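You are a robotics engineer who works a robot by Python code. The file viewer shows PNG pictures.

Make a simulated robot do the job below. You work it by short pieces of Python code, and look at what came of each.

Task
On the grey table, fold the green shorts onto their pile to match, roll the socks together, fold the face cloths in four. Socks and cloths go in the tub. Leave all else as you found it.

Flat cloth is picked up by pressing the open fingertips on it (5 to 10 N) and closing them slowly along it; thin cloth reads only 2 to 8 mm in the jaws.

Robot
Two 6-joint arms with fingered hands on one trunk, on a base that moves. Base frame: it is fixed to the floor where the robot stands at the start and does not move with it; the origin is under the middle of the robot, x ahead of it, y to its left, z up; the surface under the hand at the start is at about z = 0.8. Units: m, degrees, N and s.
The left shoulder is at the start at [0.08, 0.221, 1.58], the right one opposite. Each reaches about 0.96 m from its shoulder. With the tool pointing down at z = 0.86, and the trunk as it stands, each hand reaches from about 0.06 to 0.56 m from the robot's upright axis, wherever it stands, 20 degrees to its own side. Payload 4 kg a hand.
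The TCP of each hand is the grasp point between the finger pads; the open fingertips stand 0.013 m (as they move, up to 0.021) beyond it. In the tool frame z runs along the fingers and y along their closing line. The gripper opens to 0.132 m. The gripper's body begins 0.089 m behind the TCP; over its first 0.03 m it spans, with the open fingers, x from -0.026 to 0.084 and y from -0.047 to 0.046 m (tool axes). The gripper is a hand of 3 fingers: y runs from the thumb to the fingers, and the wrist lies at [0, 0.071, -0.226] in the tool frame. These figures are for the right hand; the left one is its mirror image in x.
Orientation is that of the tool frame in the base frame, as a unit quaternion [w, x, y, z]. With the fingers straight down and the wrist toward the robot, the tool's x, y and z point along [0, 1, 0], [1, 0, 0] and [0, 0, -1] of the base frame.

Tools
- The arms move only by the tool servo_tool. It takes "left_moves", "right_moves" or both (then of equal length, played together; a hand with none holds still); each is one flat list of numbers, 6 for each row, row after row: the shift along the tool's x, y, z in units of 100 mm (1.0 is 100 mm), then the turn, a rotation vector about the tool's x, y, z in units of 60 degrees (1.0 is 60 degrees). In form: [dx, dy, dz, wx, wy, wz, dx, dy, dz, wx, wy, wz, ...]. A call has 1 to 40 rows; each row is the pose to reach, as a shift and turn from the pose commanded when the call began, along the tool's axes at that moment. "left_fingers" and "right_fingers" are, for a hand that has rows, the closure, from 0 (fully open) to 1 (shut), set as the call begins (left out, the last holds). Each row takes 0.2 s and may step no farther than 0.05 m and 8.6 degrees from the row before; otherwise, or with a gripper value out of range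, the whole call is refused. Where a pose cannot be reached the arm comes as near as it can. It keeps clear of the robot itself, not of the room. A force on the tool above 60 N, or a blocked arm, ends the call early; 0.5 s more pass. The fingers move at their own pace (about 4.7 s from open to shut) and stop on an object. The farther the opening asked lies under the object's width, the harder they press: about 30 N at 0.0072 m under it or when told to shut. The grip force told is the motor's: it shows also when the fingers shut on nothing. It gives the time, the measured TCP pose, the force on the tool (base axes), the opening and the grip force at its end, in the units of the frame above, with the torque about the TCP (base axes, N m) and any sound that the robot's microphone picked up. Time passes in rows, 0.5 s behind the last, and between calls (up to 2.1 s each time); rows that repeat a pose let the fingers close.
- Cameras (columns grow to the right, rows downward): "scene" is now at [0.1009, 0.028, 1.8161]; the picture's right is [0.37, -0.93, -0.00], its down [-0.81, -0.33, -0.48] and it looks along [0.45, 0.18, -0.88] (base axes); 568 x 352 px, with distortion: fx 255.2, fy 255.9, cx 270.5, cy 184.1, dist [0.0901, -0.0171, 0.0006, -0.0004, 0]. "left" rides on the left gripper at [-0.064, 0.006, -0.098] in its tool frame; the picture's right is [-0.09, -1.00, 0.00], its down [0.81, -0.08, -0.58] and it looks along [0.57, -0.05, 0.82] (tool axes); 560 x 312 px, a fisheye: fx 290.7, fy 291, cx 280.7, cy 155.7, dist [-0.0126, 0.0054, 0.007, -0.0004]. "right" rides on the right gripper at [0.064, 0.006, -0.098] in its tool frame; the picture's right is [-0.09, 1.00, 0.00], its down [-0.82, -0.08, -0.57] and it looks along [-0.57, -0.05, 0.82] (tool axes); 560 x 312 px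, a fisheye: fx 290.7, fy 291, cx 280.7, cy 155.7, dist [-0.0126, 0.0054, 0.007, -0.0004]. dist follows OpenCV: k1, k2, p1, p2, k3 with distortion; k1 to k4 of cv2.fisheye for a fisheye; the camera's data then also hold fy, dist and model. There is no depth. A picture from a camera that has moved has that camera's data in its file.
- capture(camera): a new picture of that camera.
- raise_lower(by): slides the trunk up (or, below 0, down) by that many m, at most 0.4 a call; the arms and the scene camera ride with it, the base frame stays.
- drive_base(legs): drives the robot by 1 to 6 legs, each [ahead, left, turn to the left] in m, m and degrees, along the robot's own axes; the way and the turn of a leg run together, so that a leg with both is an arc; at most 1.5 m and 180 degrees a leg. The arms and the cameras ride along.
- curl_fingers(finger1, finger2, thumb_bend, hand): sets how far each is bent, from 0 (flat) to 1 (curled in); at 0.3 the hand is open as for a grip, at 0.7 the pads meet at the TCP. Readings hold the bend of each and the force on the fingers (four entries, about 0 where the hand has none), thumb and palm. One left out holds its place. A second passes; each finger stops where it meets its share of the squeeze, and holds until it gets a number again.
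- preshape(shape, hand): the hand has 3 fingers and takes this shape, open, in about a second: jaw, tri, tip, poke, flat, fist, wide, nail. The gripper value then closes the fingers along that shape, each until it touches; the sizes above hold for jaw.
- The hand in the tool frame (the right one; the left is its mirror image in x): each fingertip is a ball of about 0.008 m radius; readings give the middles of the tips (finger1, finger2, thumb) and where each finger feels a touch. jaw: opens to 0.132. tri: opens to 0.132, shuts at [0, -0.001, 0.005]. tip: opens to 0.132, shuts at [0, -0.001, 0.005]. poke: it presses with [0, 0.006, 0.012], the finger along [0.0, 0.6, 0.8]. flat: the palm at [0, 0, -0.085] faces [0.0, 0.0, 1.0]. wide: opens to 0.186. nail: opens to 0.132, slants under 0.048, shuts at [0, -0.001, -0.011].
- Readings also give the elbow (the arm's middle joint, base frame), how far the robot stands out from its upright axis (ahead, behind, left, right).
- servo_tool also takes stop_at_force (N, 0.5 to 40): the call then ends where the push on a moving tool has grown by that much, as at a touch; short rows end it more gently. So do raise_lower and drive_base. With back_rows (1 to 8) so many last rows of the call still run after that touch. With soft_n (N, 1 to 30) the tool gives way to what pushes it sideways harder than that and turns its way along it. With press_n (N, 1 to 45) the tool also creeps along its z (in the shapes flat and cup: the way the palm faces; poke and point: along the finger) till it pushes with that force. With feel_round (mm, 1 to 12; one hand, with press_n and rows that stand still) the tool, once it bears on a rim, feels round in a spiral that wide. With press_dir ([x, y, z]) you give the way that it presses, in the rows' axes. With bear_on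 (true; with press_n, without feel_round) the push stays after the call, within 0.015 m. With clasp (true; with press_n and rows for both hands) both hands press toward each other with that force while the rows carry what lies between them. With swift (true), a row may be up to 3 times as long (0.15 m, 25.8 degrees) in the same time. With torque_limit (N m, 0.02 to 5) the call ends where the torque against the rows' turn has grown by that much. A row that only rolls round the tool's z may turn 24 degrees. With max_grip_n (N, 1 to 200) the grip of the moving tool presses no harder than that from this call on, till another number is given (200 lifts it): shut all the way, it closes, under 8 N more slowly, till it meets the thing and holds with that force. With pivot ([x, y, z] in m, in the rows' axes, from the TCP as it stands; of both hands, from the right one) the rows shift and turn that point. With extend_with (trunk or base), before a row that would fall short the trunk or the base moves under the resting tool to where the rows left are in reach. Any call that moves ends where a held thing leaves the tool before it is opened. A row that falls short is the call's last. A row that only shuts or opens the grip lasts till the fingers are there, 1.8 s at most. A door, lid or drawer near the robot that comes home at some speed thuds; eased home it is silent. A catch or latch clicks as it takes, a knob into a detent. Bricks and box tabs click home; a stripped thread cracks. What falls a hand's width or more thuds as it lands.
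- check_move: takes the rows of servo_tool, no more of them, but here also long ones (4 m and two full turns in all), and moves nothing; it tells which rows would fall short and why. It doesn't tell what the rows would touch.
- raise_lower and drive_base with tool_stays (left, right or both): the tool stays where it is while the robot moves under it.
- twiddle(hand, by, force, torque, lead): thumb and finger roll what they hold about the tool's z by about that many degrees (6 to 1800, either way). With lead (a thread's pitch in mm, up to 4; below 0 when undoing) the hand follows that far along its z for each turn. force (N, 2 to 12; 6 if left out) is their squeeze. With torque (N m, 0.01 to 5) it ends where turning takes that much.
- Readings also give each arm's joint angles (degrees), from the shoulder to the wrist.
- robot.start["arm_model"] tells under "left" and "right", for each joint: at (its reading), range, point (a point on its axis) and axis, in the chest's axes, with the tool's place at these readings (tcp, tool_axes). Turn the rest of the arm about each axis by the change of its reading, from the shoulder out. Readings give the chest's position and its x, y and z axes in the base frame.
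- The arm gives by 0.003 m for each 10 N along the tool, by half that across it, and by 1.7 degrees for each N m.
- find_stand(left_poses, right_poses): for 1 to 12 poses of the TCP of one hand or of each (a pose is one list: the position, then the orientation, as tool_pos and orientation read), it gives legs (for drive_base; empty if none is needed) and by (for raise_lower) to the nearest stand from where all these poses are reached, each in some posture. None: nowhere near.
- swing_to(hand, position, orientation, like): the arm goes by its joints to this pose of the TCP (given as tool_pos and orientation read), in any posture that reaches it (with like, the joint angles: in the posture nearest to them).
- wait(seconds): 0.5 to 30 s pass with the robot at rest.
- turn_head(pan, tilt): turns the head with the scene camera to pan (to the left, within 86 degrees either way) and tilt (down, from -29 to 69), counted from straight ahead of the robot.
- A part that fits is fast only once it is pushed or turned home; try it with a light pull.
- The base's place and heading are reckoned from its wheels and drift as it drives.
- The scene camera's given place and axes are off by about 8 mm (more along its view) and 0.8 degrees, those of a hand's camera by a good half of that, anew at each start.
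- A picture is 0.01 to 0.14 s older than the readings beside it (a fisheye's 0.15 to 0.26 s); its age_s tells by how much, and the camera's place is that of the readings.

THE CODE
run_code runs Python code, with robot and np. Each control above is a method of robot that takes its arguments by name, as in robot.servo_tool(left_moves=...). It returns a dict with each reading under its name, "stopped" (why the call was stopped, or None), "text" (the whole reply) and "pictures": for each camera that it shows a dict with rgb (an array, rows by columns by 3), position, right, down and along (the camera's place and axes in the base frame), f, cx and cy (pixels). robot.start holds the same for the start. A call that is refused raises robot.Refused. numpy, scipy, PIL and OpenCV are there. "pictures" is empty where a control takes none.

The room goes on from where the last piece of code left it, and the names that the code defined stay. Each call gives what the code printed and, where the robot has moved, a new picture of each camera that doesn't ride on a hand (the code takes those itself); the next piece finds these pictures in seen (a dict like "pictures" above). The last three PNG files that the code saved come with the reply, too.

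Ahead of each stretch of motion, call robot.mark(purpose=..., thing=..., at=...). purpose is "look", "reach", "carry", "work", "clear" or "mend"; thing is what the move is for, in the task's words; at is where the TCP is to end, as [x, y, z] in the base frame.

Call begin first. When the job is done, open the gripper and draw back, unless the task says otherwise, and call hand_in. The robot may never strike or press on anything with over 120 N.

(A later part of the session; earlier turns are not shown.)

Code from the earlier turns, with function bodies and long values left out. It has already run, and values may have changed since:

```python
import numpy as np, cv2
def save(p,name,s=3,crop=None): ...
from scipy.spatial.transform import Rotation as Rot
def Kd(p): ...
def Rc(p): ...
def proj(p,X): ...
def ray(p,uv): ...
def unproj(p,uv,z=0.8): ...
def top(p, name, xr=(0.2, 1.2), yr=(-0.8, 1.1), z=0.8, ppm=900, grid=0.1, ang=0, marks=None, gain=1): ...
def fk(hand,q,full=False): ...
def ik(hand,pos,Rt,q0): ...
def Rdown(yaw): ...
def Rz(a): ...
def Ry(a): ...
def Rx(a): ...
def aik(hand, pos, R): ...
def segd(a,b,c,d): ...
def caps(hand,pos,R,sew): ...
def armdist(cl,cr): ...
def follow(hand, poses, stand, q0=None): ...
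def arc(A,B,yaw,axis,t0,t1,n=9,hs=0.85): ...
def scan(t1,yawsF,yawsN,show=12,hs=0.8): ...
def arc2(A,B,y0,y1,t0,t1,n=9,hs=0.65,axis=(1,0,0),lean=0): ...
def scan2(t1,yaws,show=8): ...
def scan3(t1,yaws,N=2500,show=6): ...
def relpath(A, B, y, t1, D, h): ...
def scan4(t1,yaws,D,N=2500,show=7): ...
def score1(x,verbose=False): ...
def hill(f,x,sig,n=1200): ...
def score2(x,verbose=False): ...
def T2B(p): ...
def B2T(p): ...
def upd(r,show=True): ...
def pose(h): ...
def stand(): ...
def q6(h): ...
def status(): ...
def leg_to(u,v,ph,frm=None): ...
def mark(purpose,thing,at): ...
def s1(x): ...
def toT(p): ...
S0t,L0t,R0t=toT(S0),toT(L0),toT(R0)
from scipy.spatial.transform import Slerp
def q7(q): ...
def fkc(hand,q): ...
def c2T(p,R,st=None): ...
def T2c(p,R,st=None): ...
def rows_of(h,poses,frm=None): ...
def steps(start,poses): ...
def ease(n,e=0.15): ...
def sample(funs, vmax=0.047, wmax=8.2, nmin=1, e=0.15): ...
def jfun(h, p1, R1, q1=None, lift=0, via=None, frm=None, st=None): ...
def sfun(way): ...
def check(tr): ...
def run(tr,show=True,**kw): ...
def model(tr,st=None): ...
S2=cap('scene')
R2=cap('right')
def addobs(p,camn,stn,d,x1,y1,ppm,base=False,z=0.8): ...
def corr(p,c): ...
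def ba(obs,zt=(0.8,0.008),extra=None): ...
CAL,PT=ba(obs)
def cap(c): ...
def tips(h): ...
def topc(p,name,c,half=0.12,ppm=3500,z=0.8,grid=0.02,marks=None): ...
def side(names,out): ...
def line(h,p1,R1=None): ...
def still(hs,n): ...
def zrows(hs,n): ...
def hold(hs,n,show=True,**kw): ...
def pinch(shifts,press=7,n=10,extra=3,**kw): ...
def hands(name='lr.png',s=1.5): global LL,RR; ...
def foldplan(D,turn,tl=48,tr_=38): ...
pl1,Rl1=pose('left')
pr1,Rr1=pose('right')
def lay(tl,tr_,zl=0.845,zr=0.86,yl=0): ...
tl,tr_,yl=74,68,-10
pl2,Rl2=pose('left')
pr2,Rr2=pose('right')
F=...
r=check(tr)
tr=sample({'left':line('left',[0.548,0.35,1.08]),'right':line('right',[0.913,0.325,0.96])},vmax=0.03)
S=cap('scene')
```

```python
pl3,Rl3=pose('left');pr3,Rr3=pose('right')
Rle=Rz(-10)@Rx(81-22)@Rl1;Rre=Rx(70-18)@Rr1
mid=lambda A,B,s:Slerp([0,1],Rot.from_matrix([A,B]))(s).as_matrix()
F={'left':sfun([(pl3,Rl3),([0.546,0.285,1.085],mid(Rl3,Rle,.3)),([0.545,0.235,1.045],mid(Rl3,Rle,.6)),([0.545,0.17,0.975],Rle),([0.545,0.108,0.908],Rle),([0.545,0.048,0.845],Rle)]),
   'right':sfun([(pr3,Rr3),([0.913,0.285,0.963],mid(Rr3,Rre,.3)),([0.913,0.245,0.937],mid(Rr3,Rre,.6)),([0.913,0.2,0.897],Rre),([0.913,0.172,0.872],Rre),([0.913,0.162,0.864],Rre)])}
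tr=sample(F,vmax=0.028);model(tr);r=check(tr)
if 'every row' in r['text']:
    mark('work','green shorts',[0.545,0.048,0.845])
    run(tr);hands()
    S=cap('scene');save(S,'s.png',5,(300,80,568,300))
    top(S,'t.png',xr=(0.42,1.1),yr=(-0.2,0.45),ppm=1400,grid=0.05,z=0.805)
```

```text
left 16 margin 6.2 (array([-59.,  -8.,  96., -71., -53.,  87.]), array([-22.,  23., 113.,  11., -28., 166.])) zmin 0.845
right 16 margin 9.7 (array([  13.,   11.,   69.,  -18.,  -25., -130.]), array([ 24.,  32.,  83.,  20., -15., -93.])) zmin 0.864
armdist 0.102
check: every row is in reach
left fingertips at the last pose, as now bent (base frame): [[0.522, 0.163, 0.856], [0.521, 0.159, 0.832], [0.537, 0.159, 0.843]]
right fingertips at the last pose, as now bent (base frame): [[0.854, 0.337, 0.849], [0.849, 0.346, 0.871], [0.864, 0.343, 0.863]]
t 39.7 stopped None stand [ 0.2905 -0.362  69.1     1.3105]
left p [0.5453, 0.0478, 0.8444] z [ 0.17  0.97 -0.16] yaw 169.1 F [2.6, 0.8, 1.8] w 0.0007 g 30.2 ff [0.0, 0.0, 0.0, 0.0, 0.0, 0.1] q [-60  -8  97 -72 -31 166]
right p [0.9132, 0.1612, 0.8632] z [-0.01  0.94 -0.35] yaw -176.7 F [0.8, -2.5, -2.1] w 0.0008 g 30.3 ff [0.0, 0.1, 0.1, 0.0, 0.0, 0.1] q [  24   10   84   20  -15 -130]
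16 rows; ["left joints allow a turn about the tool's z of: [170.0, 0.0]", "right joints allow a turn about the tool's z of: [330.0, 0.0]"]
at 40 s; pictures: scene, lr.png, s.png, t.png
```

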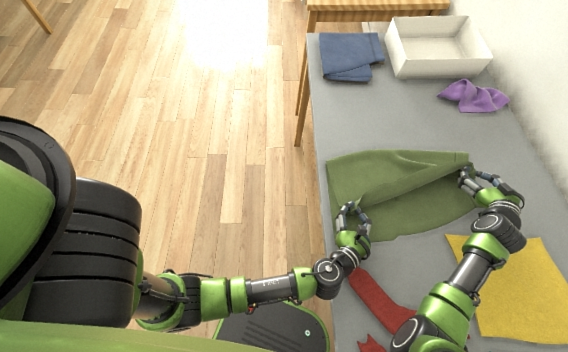

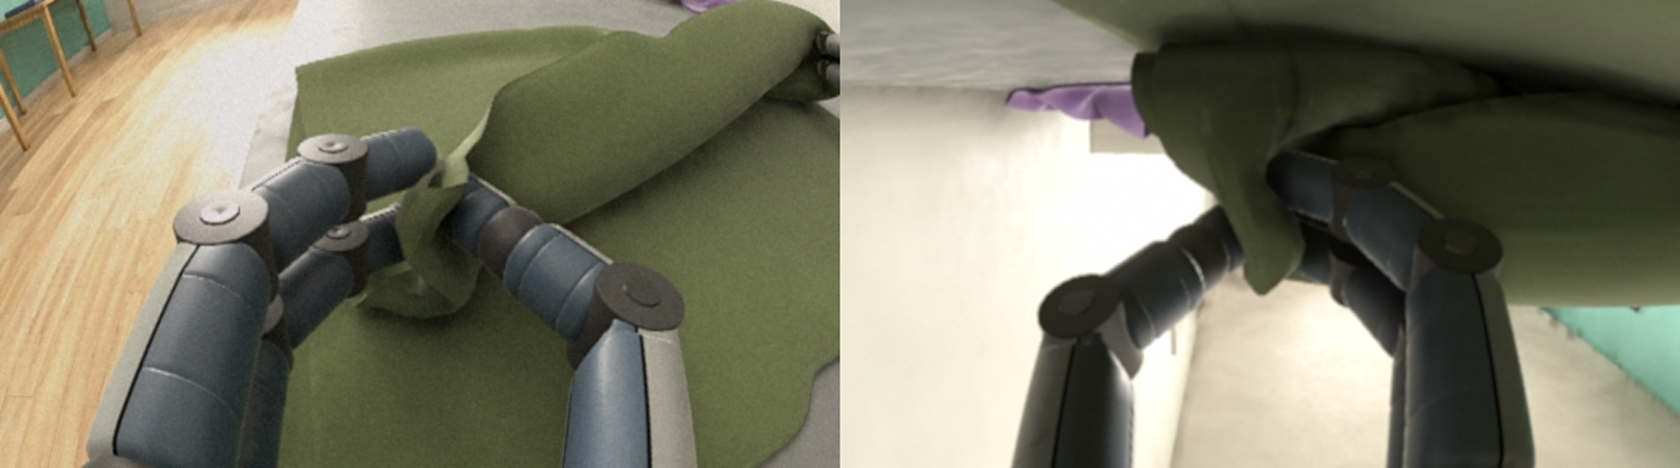

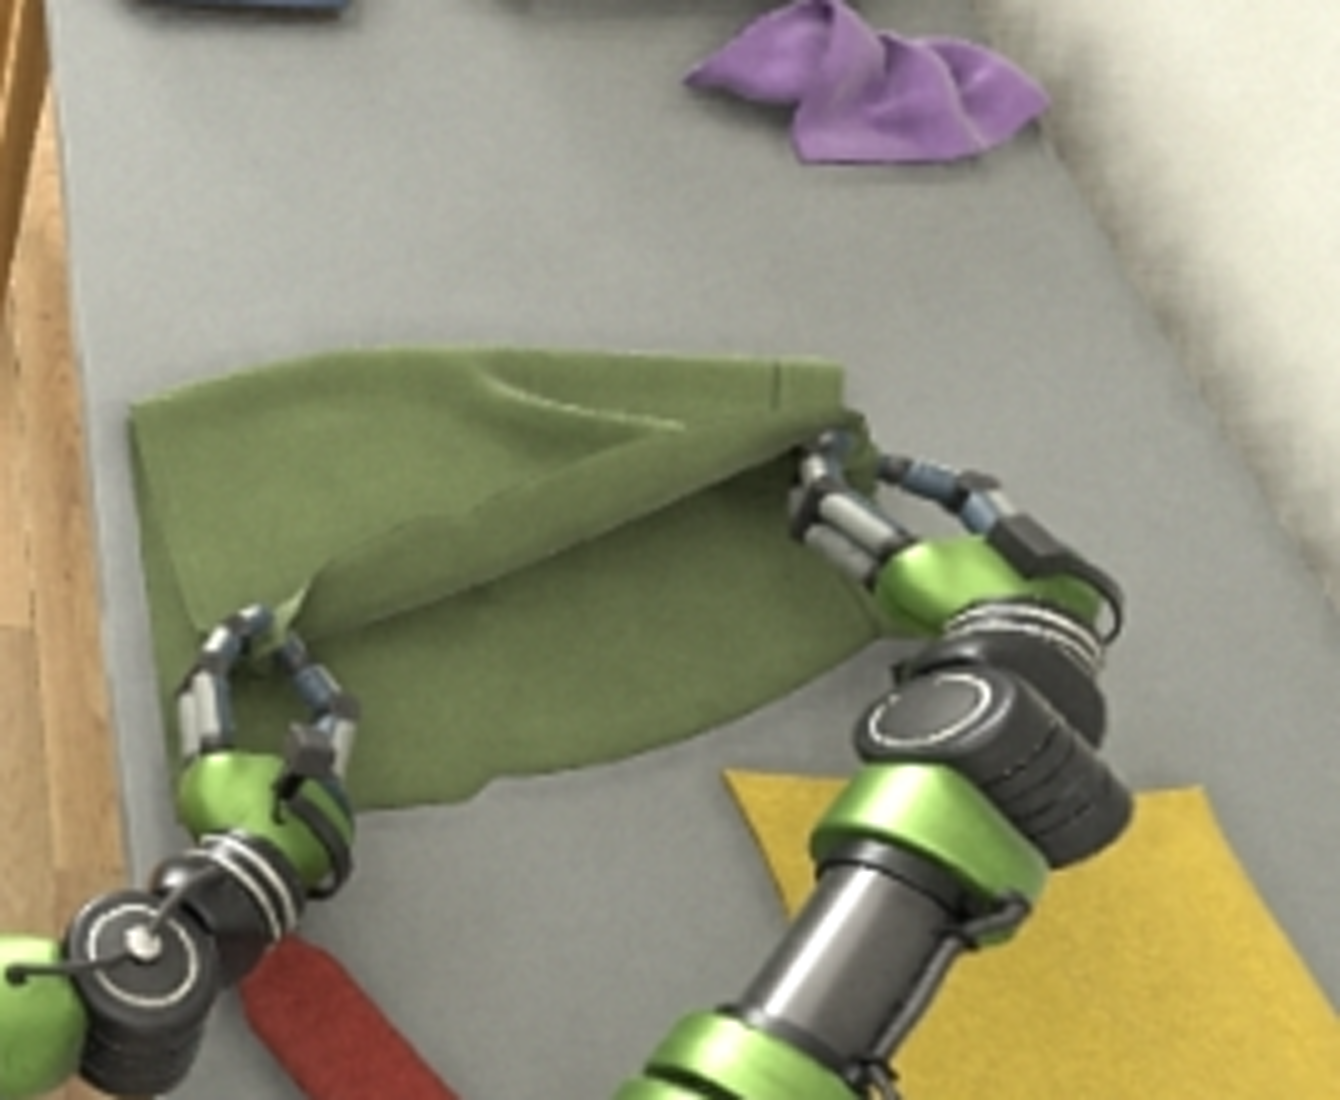

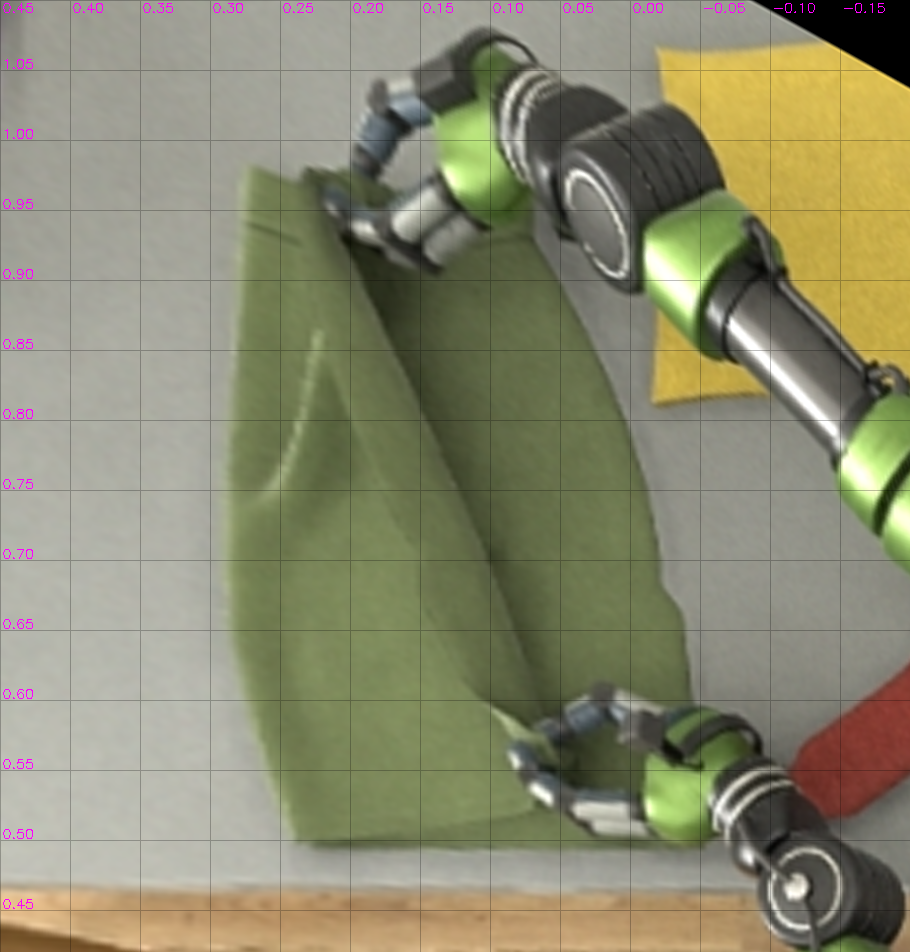

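```python
mark('work','green shorts',[0.543,0.032,0.843])
run(sample({'left':line('left',[0.543,0.033,0.843]),'right':line('right',[0.914,0.150,0.863])},vmax=0.008),show=False)
pl4,Rl4=pose('left');pr4,Rr4=pose('right')
tr={'left':[(pl4+[-0.001*i,-0.003*i,0],Rl4) for i in range(1,6)],'right':[(pr4+[0.001*i,-0.003*i,0],Rr4) for i in range(1,6)]}
F={'left':sfun([tr['left'][-1],([0.535,-0.03,0.86],Rx(-8)@Rl4),([0.53,-0.07,0.93],Rx(-30)@Rl4)]),
   'right':sfun([tr['right'][-1],([0.92,0.07,0.875],Rx(-6)@Rr4),([0.92,0.02,0.93],Rx(-25)@Rr4)])}
t2=sample(F,vmax=0.035)
for h in tr: tr[h]+=t2[h]
model(tr);r=check(tr)
if 'every row' in r['text']:
    mark('clear','green shorts',[0.53,-0.07,0.93])
    run(tr,left_fingers=0.5,right_fingers=0.5);hands()
    S=cap('scene');save(S,'s.png',5,(300,80,568,300))
    top(S,'t.png',xr=(0.42,1.1),yr=(-0.2,0.45),ppm=1400,grid=0.05,z=0.805)
```

```text
2 rows; ["left joints allow a turn about the tool's z of: [150.0, 0.0]", "right joints allow a turn about the tool's z of: [330.0, 0.0]"]
left 10 margin 3.2 (array([-72., -10.,  97., -74., -66., 148.]), array([-62.,  -7., 126., -32., -34., 169.])) zmin 0.843
right 10 margin 10.8 (array([  26.,    3.,   85.,   10.,  -60., -142.]), array([  35.,    9.,  114.,   30.,  -16., -135.])) zmin 0.863
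armdist 0.061
check: every row is in reach
left fingertips at the last pose, as now bent (base frame): [[0.53, 0.048, 0.936], [0.531, 0.033, 0.917], [0.545, 0.039, 0.928]]
right fingertips at the last pose, as now bent (base frame): [[0.89, 0.195, 0.917], [0.883, 0.211, 0.933], [0.899, 0.205, 0.928]]
t 43.1 stopped None stand [ 0.2905 -0.362  69.1     1.3105]
left p [0.5298, -0.0705, 0.9295] z [ 0.17  0.77 -0.62] yaw 167.6 F [2.6, -0.1, 1.2] w 0.0666 g 0.1 ff [0.0, 0.0, 0.0, 0.0, 0.0, 0.0] q [-72  -7 127 -32 -66 149]
right p [0.92, 0.0197, 0.9299] z [-0.01  0.71 -0.71] yaw -173.7 F [1.6, -1.3, -0.7] w 0.0666 g 0.1 ff [0.0, 0.1, 0.0, 0.1, 0.1, 0.1] q [  34    6  114   10  -60 -137]
10 rows; ["left joints allow a turn about the tool's z of: [70.0, -10.0]", "right joints allow a turn about the tool's z of: [80.0, -20.0]"]
at 43 s; pictures: scene, lr.png, s.png, t.png
```

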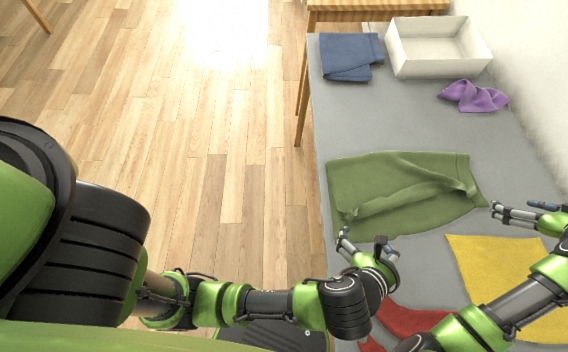

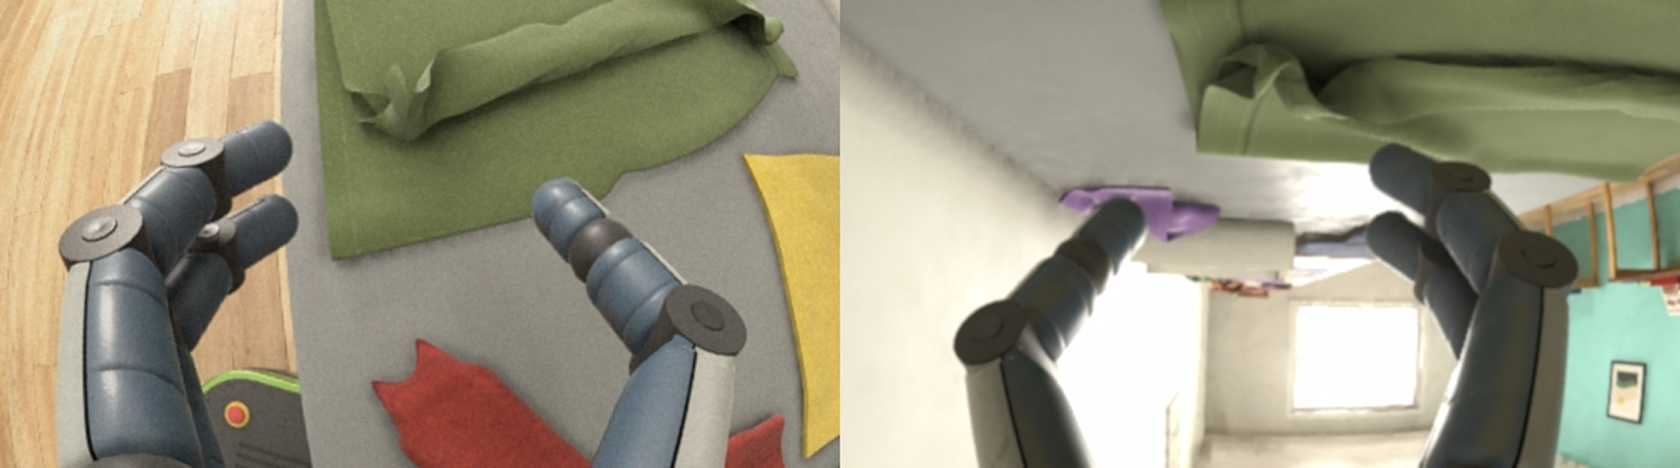

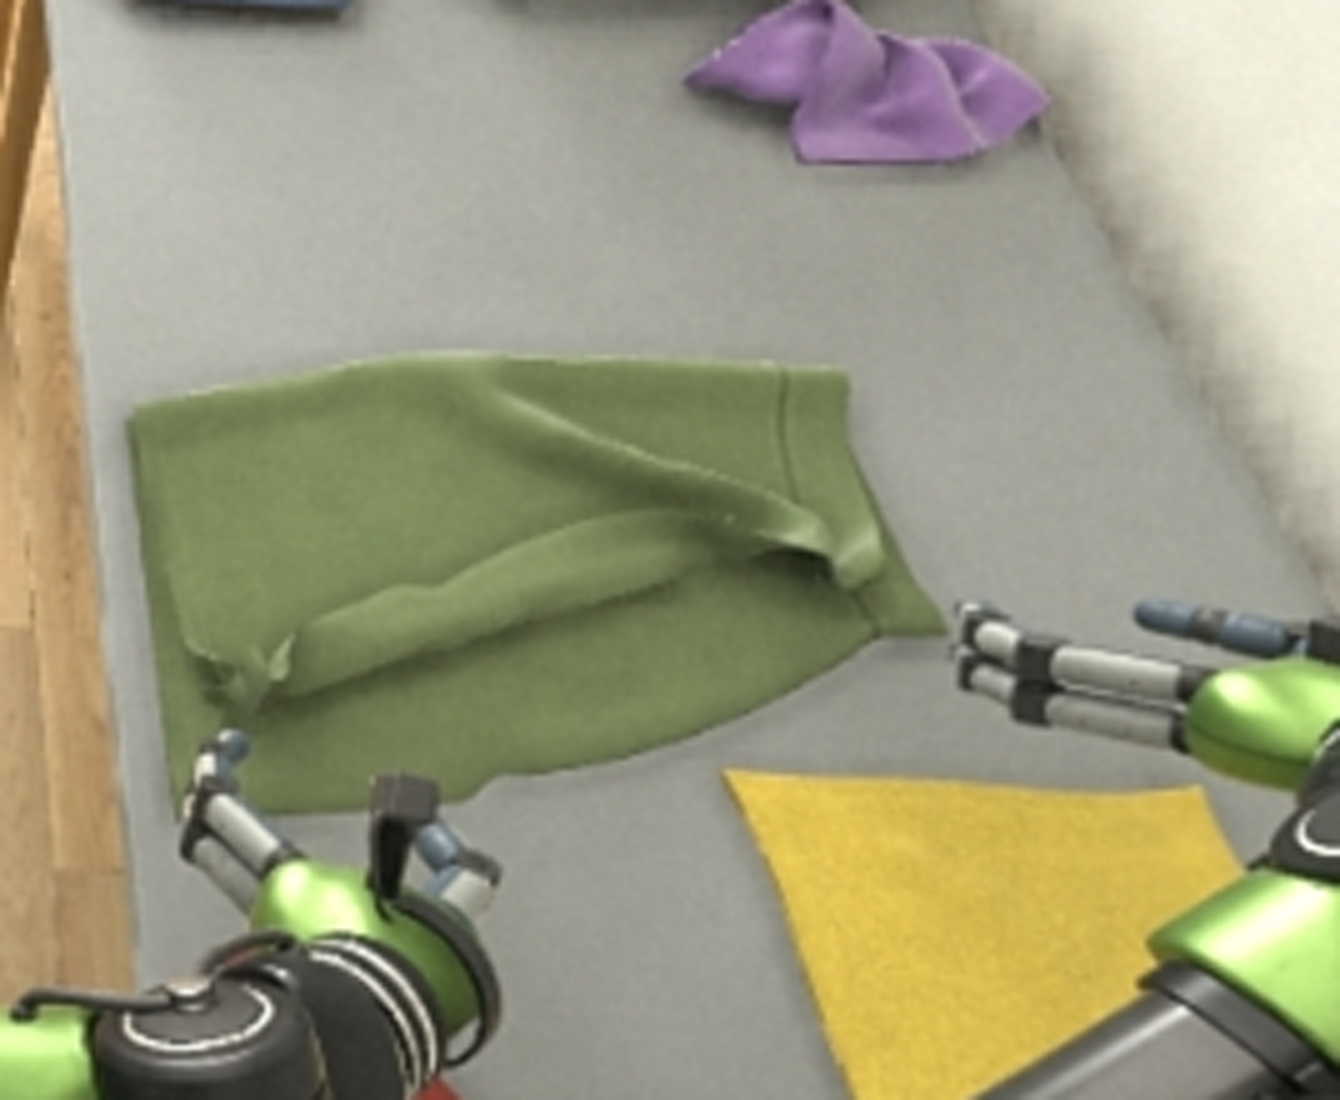

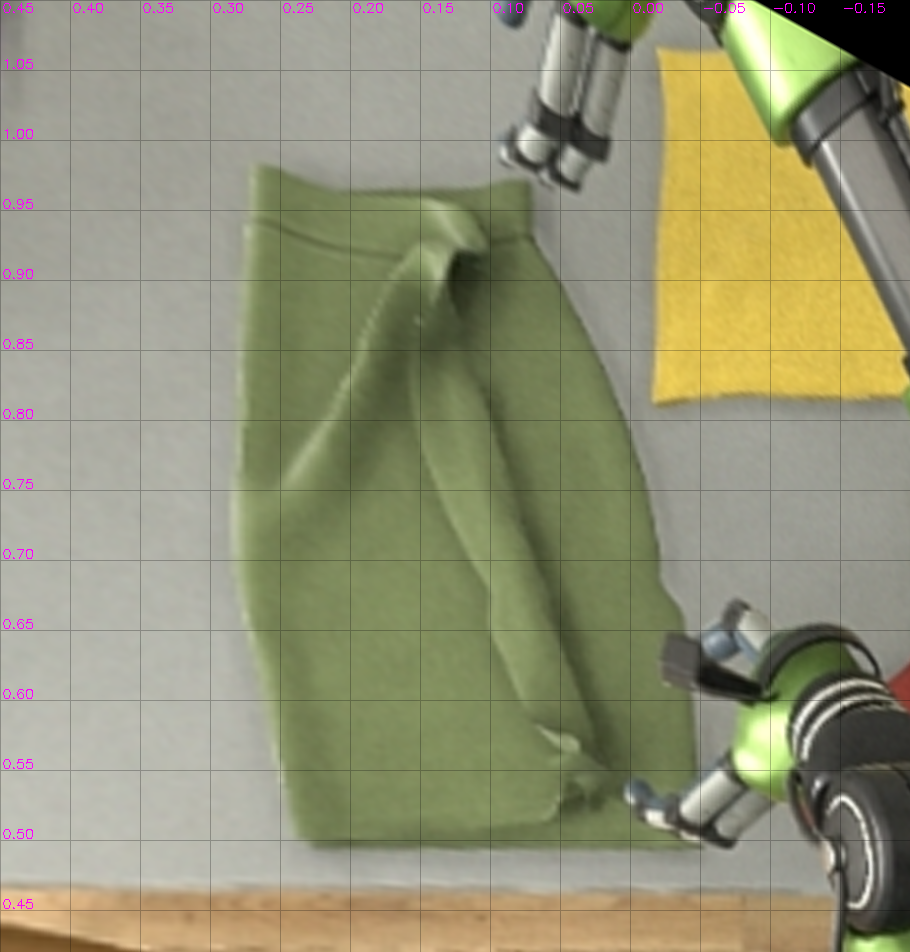

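```python
pl5,Rl5=pose('left');pr5,Rr5=pose('right')
F={'left':line('left',[0.615,0.17,0.885],Rdown(186)),'right':line('right',[0.865,0.235,0.885],Rdown(190))}
tr=sample(F);model(tr);r=check(tr)
sw={'left':[(np.array([0.615-0.03*s,0.17-0.23*s,0.819]),Rdown(186)) for s in np.linspace(0,1,6)],'right':[(np.array([0.865+0.02*s,0.235-0.23*s,0.819]),Rdown(190)) for s in np.linspace(0,1,6)]}
model({h:tr[h]+sw[h] for h in tr});check({h:tr[h]+sw[h] for h in tr})
if 'every row' in r['text']:
    mark('mend','green shorts',[0.615,0.17,0.885])
    run(tr,left_fingers=0.05,right_fingers=0.05);hands(s=1.6)
    top(LL,'a.png',xr=(0.46,1.0),yr=(-0.1,0.32),ppm=2000,grid=0.02,z=0.812);top(RR,'b.png',xr=(0.46,1.0),yr=(-0.1,0.32),ppm=2000,grid=0.02,z=0.812);side(['a.png','b.png'],'ab.png')
```

```text
left 8 margin 21.6 (array([-66.,  -4.,  78., -25., -79., 143.]), array([-28.,  34., 125.,  22., -67., 147.])) zmin 0.885
right 8 margin 28.0 (array([   4.,    9.,   50.,  -33.,  -78., -135.]), array([  31.,   49.,  112.,    4.,  -63., -123.])) zmin 0.885
armdist 0.069
check: every row is in reach
left fingertips at the last pose, as now bent (base frame): [[0.526, 0.289, 0.88], [0.533, 0.266, 0.88], [0.61, 0.303, 0.881]]
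right fingertips at the last pose, as now bent (base frame): [[0.767, 0.377, 0.879], [0.759, 0.399, 0.88], [0.84, 0.419, 0.881]]
left 14 margin 5.4 (array([-66.,  -4.,  70., -25., -79., 143.]), array([-28.,  34., 125.,  23., -67., 167.])) zmin 0.819
right 14 margin 14.9 (array([   4.,    9.,   37.,  -35.,  -80., -141.]), array([  31.,   50.,  112.,    4.,  -63., -116.])) zmin 0.819
armdist 0.054
check: every row is in reach
left fingertips at the last pose, as now bent (base frame): [[0.543, 0.057, 0.814], [0.55, 0.034, 0.814], [0.626, 0.071, 0.815]]
right fingertips at the last pose, as now bent (base frame): [[0.833, 0.156, 0.813], [0.824, 0.178, 0.814], [0.905, 0.197, 0.815]]
t 45.4 stopped None stand [ 0.2905 -0.362  69.1     1.3105]
left p [0.6152, 0.1699, 0.885] z [-0.  0. -1.] yaw -174.3 F [0.4, 0.9, 0.5] w 0.1256 g 0.1 ff [0.0, 0.1, 0.0, 0.0, 0.1, 0.0] q [-28  33  79  22 -79 147]
right p [0.8655, 0.235, 0.8858] z [-0. -0. -1.] yaw -170.3 F [0.1, 0.4, 0.2] w 0.1245 g 0.0 ff [0.0, 0.0, 0.0, 0.0, 0.0, 0.0] q [   3   49   52  -33  -77 -123]
8 rows; ["left joints allow a turn about the tool's z of: [80.0, -20.0]", "right joints allow a turn about the tool's z of: [30.0, -40.0]"]
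at 45 s; pictures: scene, a.png, b.png, ab.png
```

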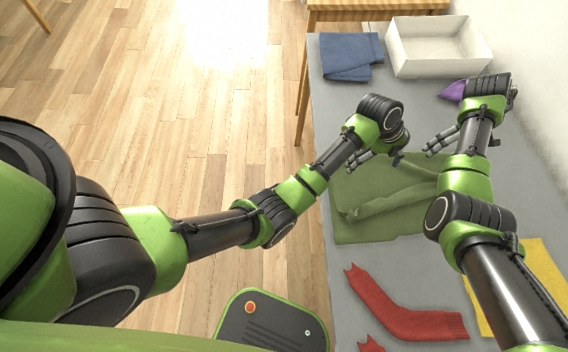

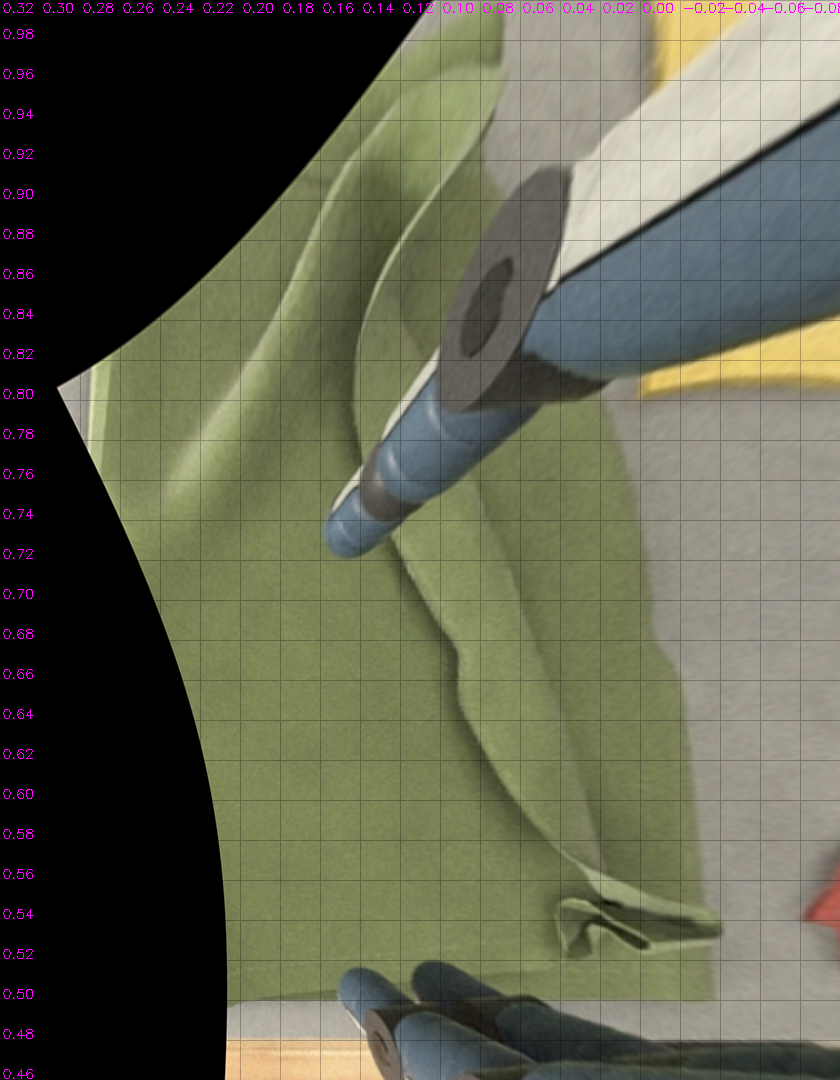

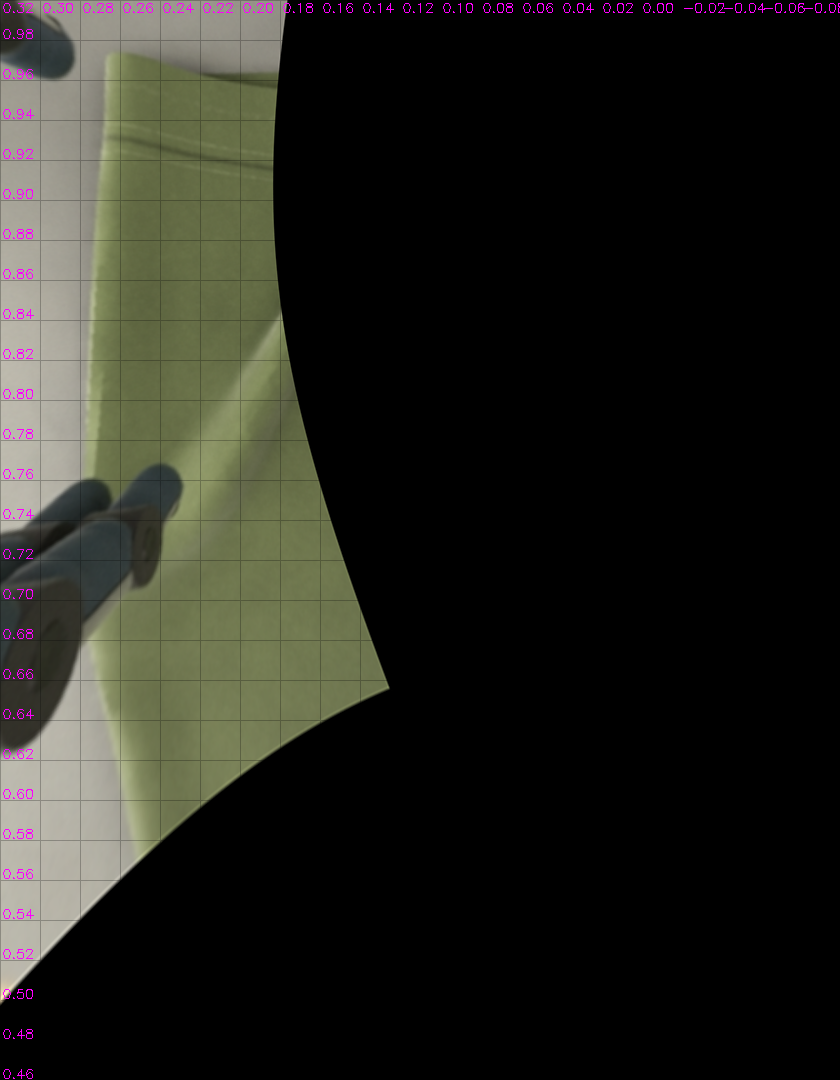

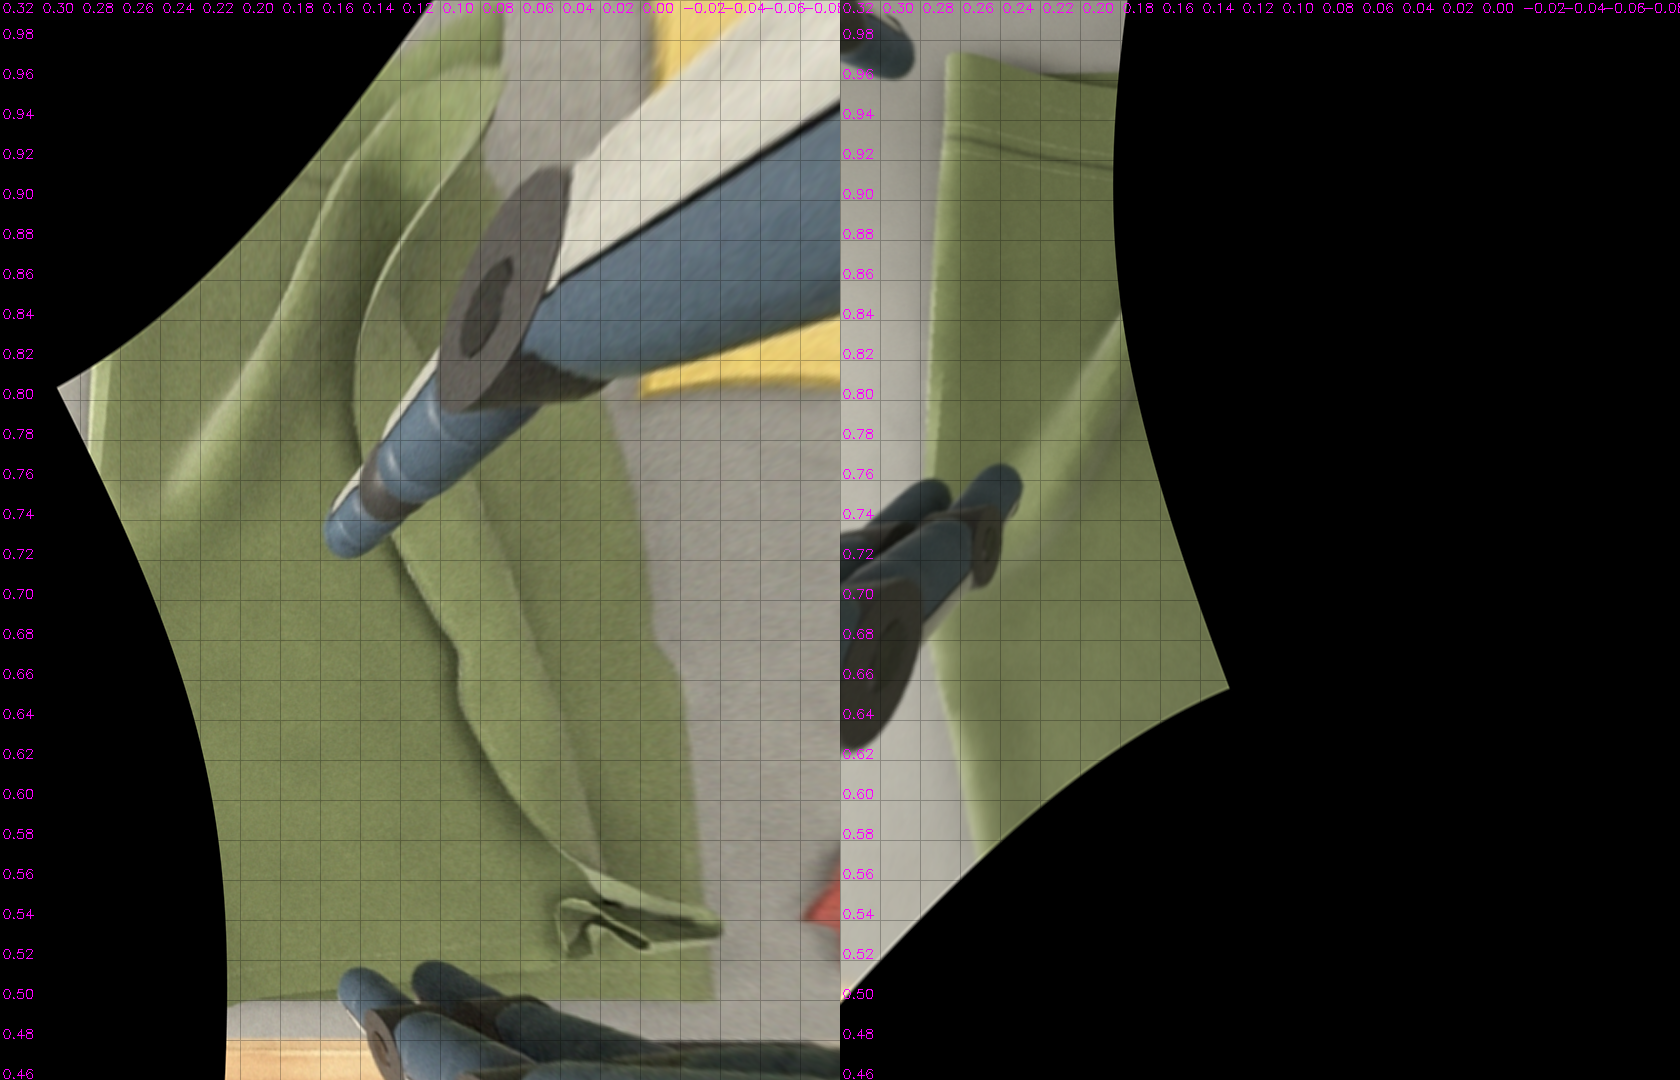

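```python
zs=0.820
F={'left':sfun([pose('left'),([0.635,0.172,0.83],Rdown(184)),([0.638,0.145,zs],Rdown(184)),([0.628,0.06,zs],Rdown(180)),([0.585,-0.025,zs],Rdown(176)),([0.572,-0.06,zs],Rdown(176)),([0.57,-0.075,0.87],Rdown(176))]),
   'right':sfun([pose('right'),([0.85,0.225,0.835],Rdown(188)),([0.85,0.20,zs],Rdown(188)),([0.86,0.14,zs],Rdown(188)),([0.875,0.07,zs],Rdown(188)),([0.88,0.025,zs],Rdown(188)),([0.882,0.0,0.87],Rdown(188))])}
tr=sample(F,vmax=0.018);model(tr);r=check(tr)
def look(xr=(0.42,1.1),yr=(-0.2,0.45),z=0.805,ppm=1400,crop=(300,80,568,300),s=5):
    global S
    hands();S=cap('scene');save(S,'s.png',s,crop);top(S,'t.png',xr=xr,yr=yr,ppm=ppm,grid=0.05,z=z)
if 'every row' in r['text']:
    mark('mend','green shorts',[0.57,-0.075,0.87])
    run(tr);look()
```

```text
left 22 margin 12.6 (array([-49.,   8.,  66.,  15., -85., 142.]), array([-28.,  35., 112.,  24., -68., 159.])) zmin 0.82
right 22 margin 25.9 (array([   3.,   16.,   48.,  -35.,  -88., -143.]), array([  18.,   49.,  102.,  -26.,  -73., -118.])) zmin 0.82
armdist 0.036
check: every row is in reach
left fingertips at the last pose, as now bent (base frame): [[0.502, 0.043, 0.864], [0.506, 0.019, 0.865], [0.646, 0.05, 0.866]]
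right fingertips at the last pose, as now bent (base frame): [[0.803, 0.142, 0.863], [0.794, 0.164, 0.863], [0.933, 0.201, 0.864]]
t 50.5 stopped None stand [ 0.2905 -0.362  69.1     1.3105]
left p [0.5709, -0.0749, 0.87] z [ 0. -0. -1.] yaw 176.4 F [0.6, 0.7, 0.5] w 0.1256 g 0.0 ff [0.1, 0.1, 0.0, 0.0, 0.0, 0.1] q [-49   9 113  15 -84 160]
right p [0.8829, -0.0, 0.8684] z [ 0.  0. -1.] yaw -171.5 F [-0.1, 0.4, -0.3] w 0.1252 g 0.1 ff [0.0, 0.1, 0.0, 0.0, 0.0, 0.0] q [  17   16  103  -26  -88 -143]
22 rows; ["left joints allow a turn about the tool's z of: [60.0, -10.0]", "right joints allow a turn about the tool's z of: [50.0, -30.0]"]
at 51 s; pictures: scene, lr.png, s.png, t.png
```

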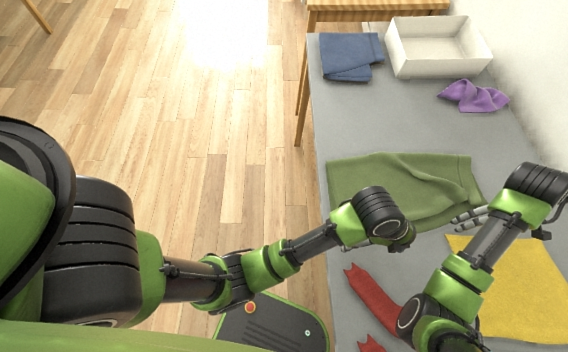

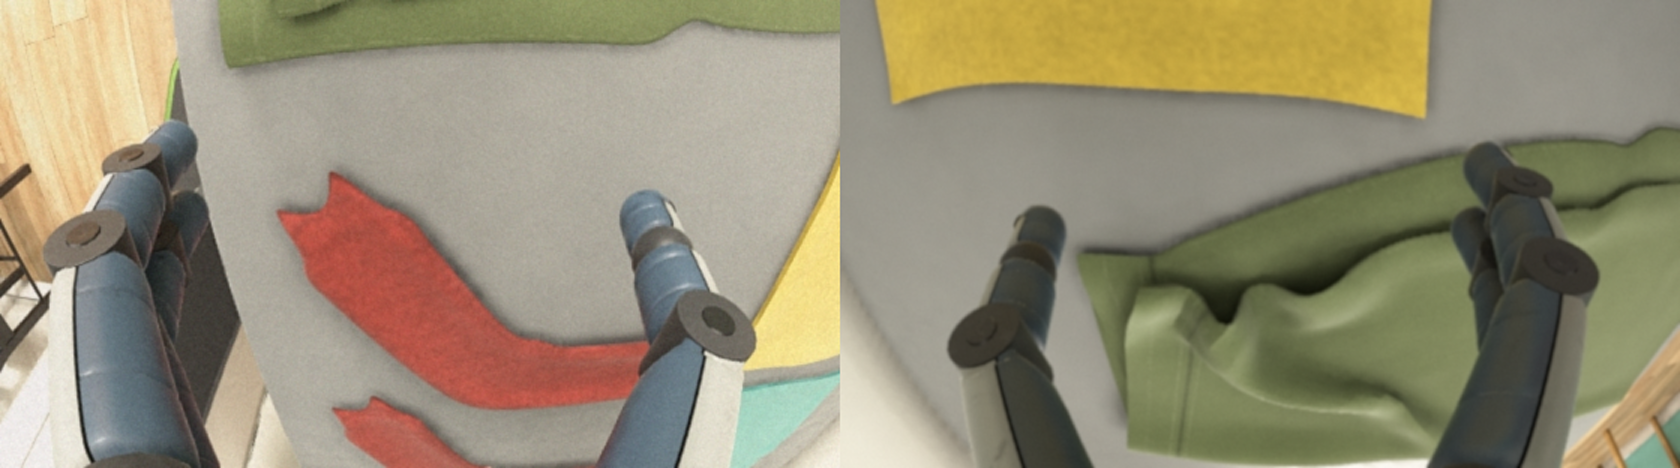

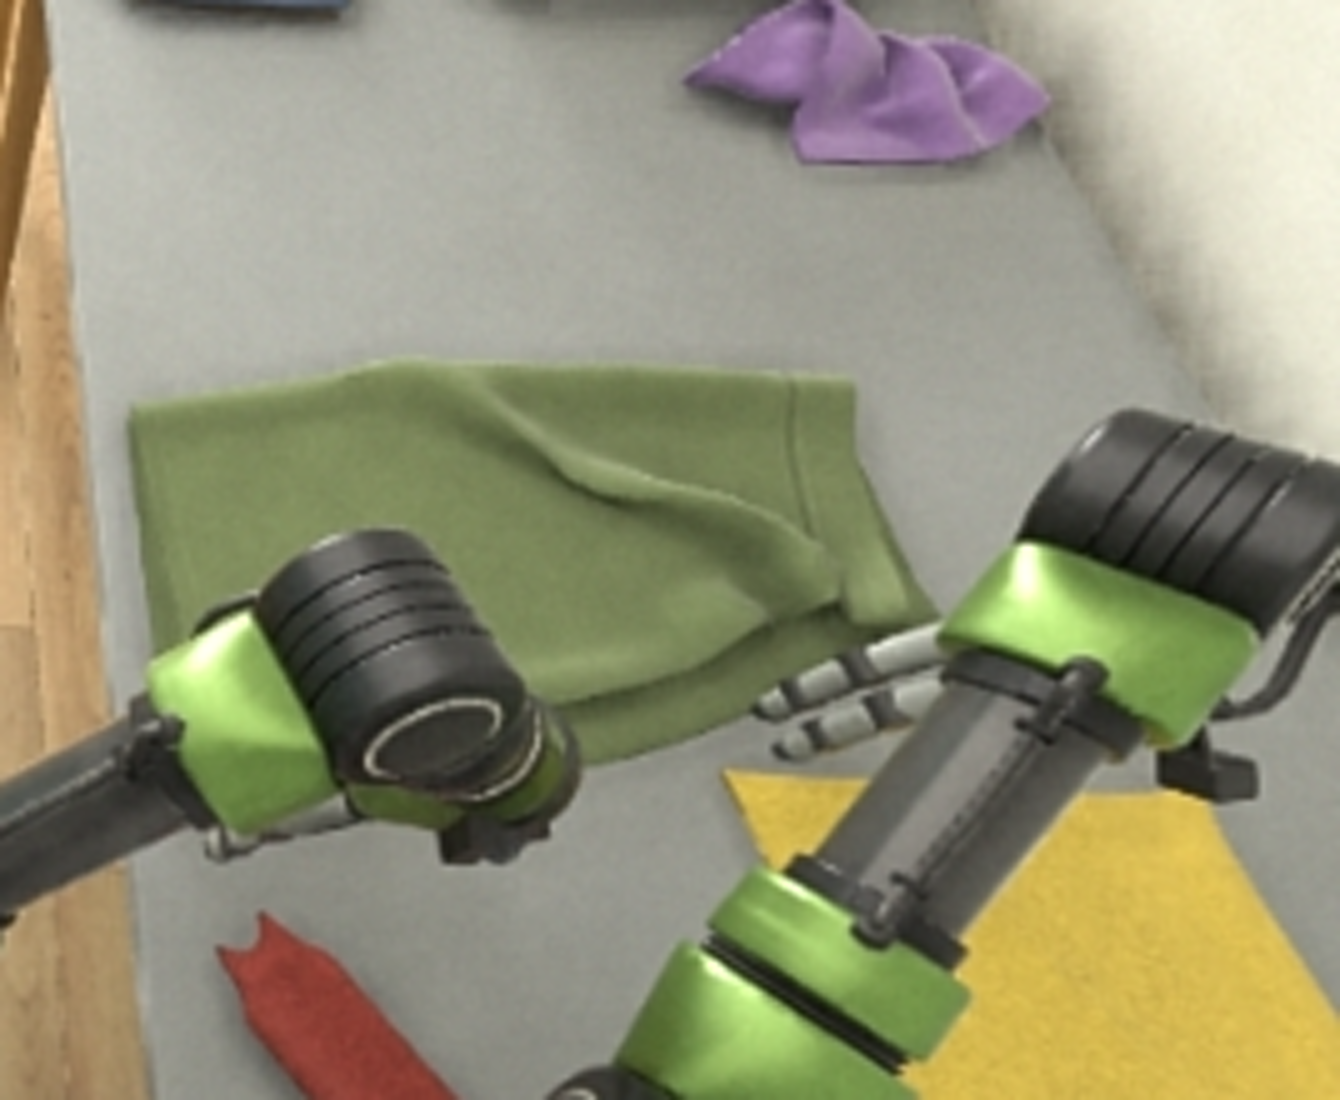

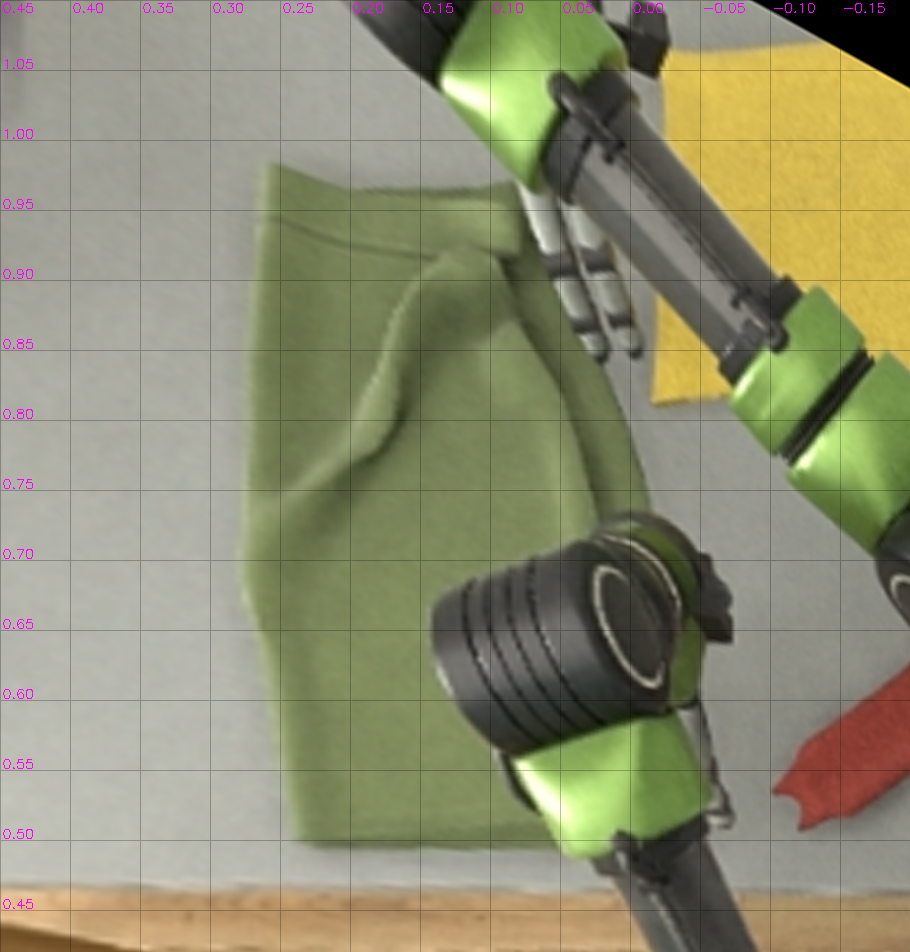

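```python
S0c=corr(S0t,CAL['scene']);S2c=corr(S2,CAL['scene']);R2c=corr(R2,CAL['right'])
top(S0c,'a.png',xr=(0.44,1.24),yr=(0.56,1.1),ppm=1100,grid=0.05,z=0.83)
top(S2c,'b.png',xr=(0.44,1.24),yr=(0.56,1.1),ppm=1100,grid=0.05,z=0.83)
top(S,'c.png',xr=(0.44,1.24),yr=(0.56,1.1),ppm=1100,grid=0.05,z=0.83)
side(['a.png','b.png','c.png'],'ab.png')
print(S0c['position'],S2c['position'],S['position'])
```

```text
[0.1084 0.0133 1.8117] [0.2989 0.0081 1.8116] [ 0.2986 -0.2605  1.5424]
at 51 s; pictures: b.png, c.png, ab.png
```

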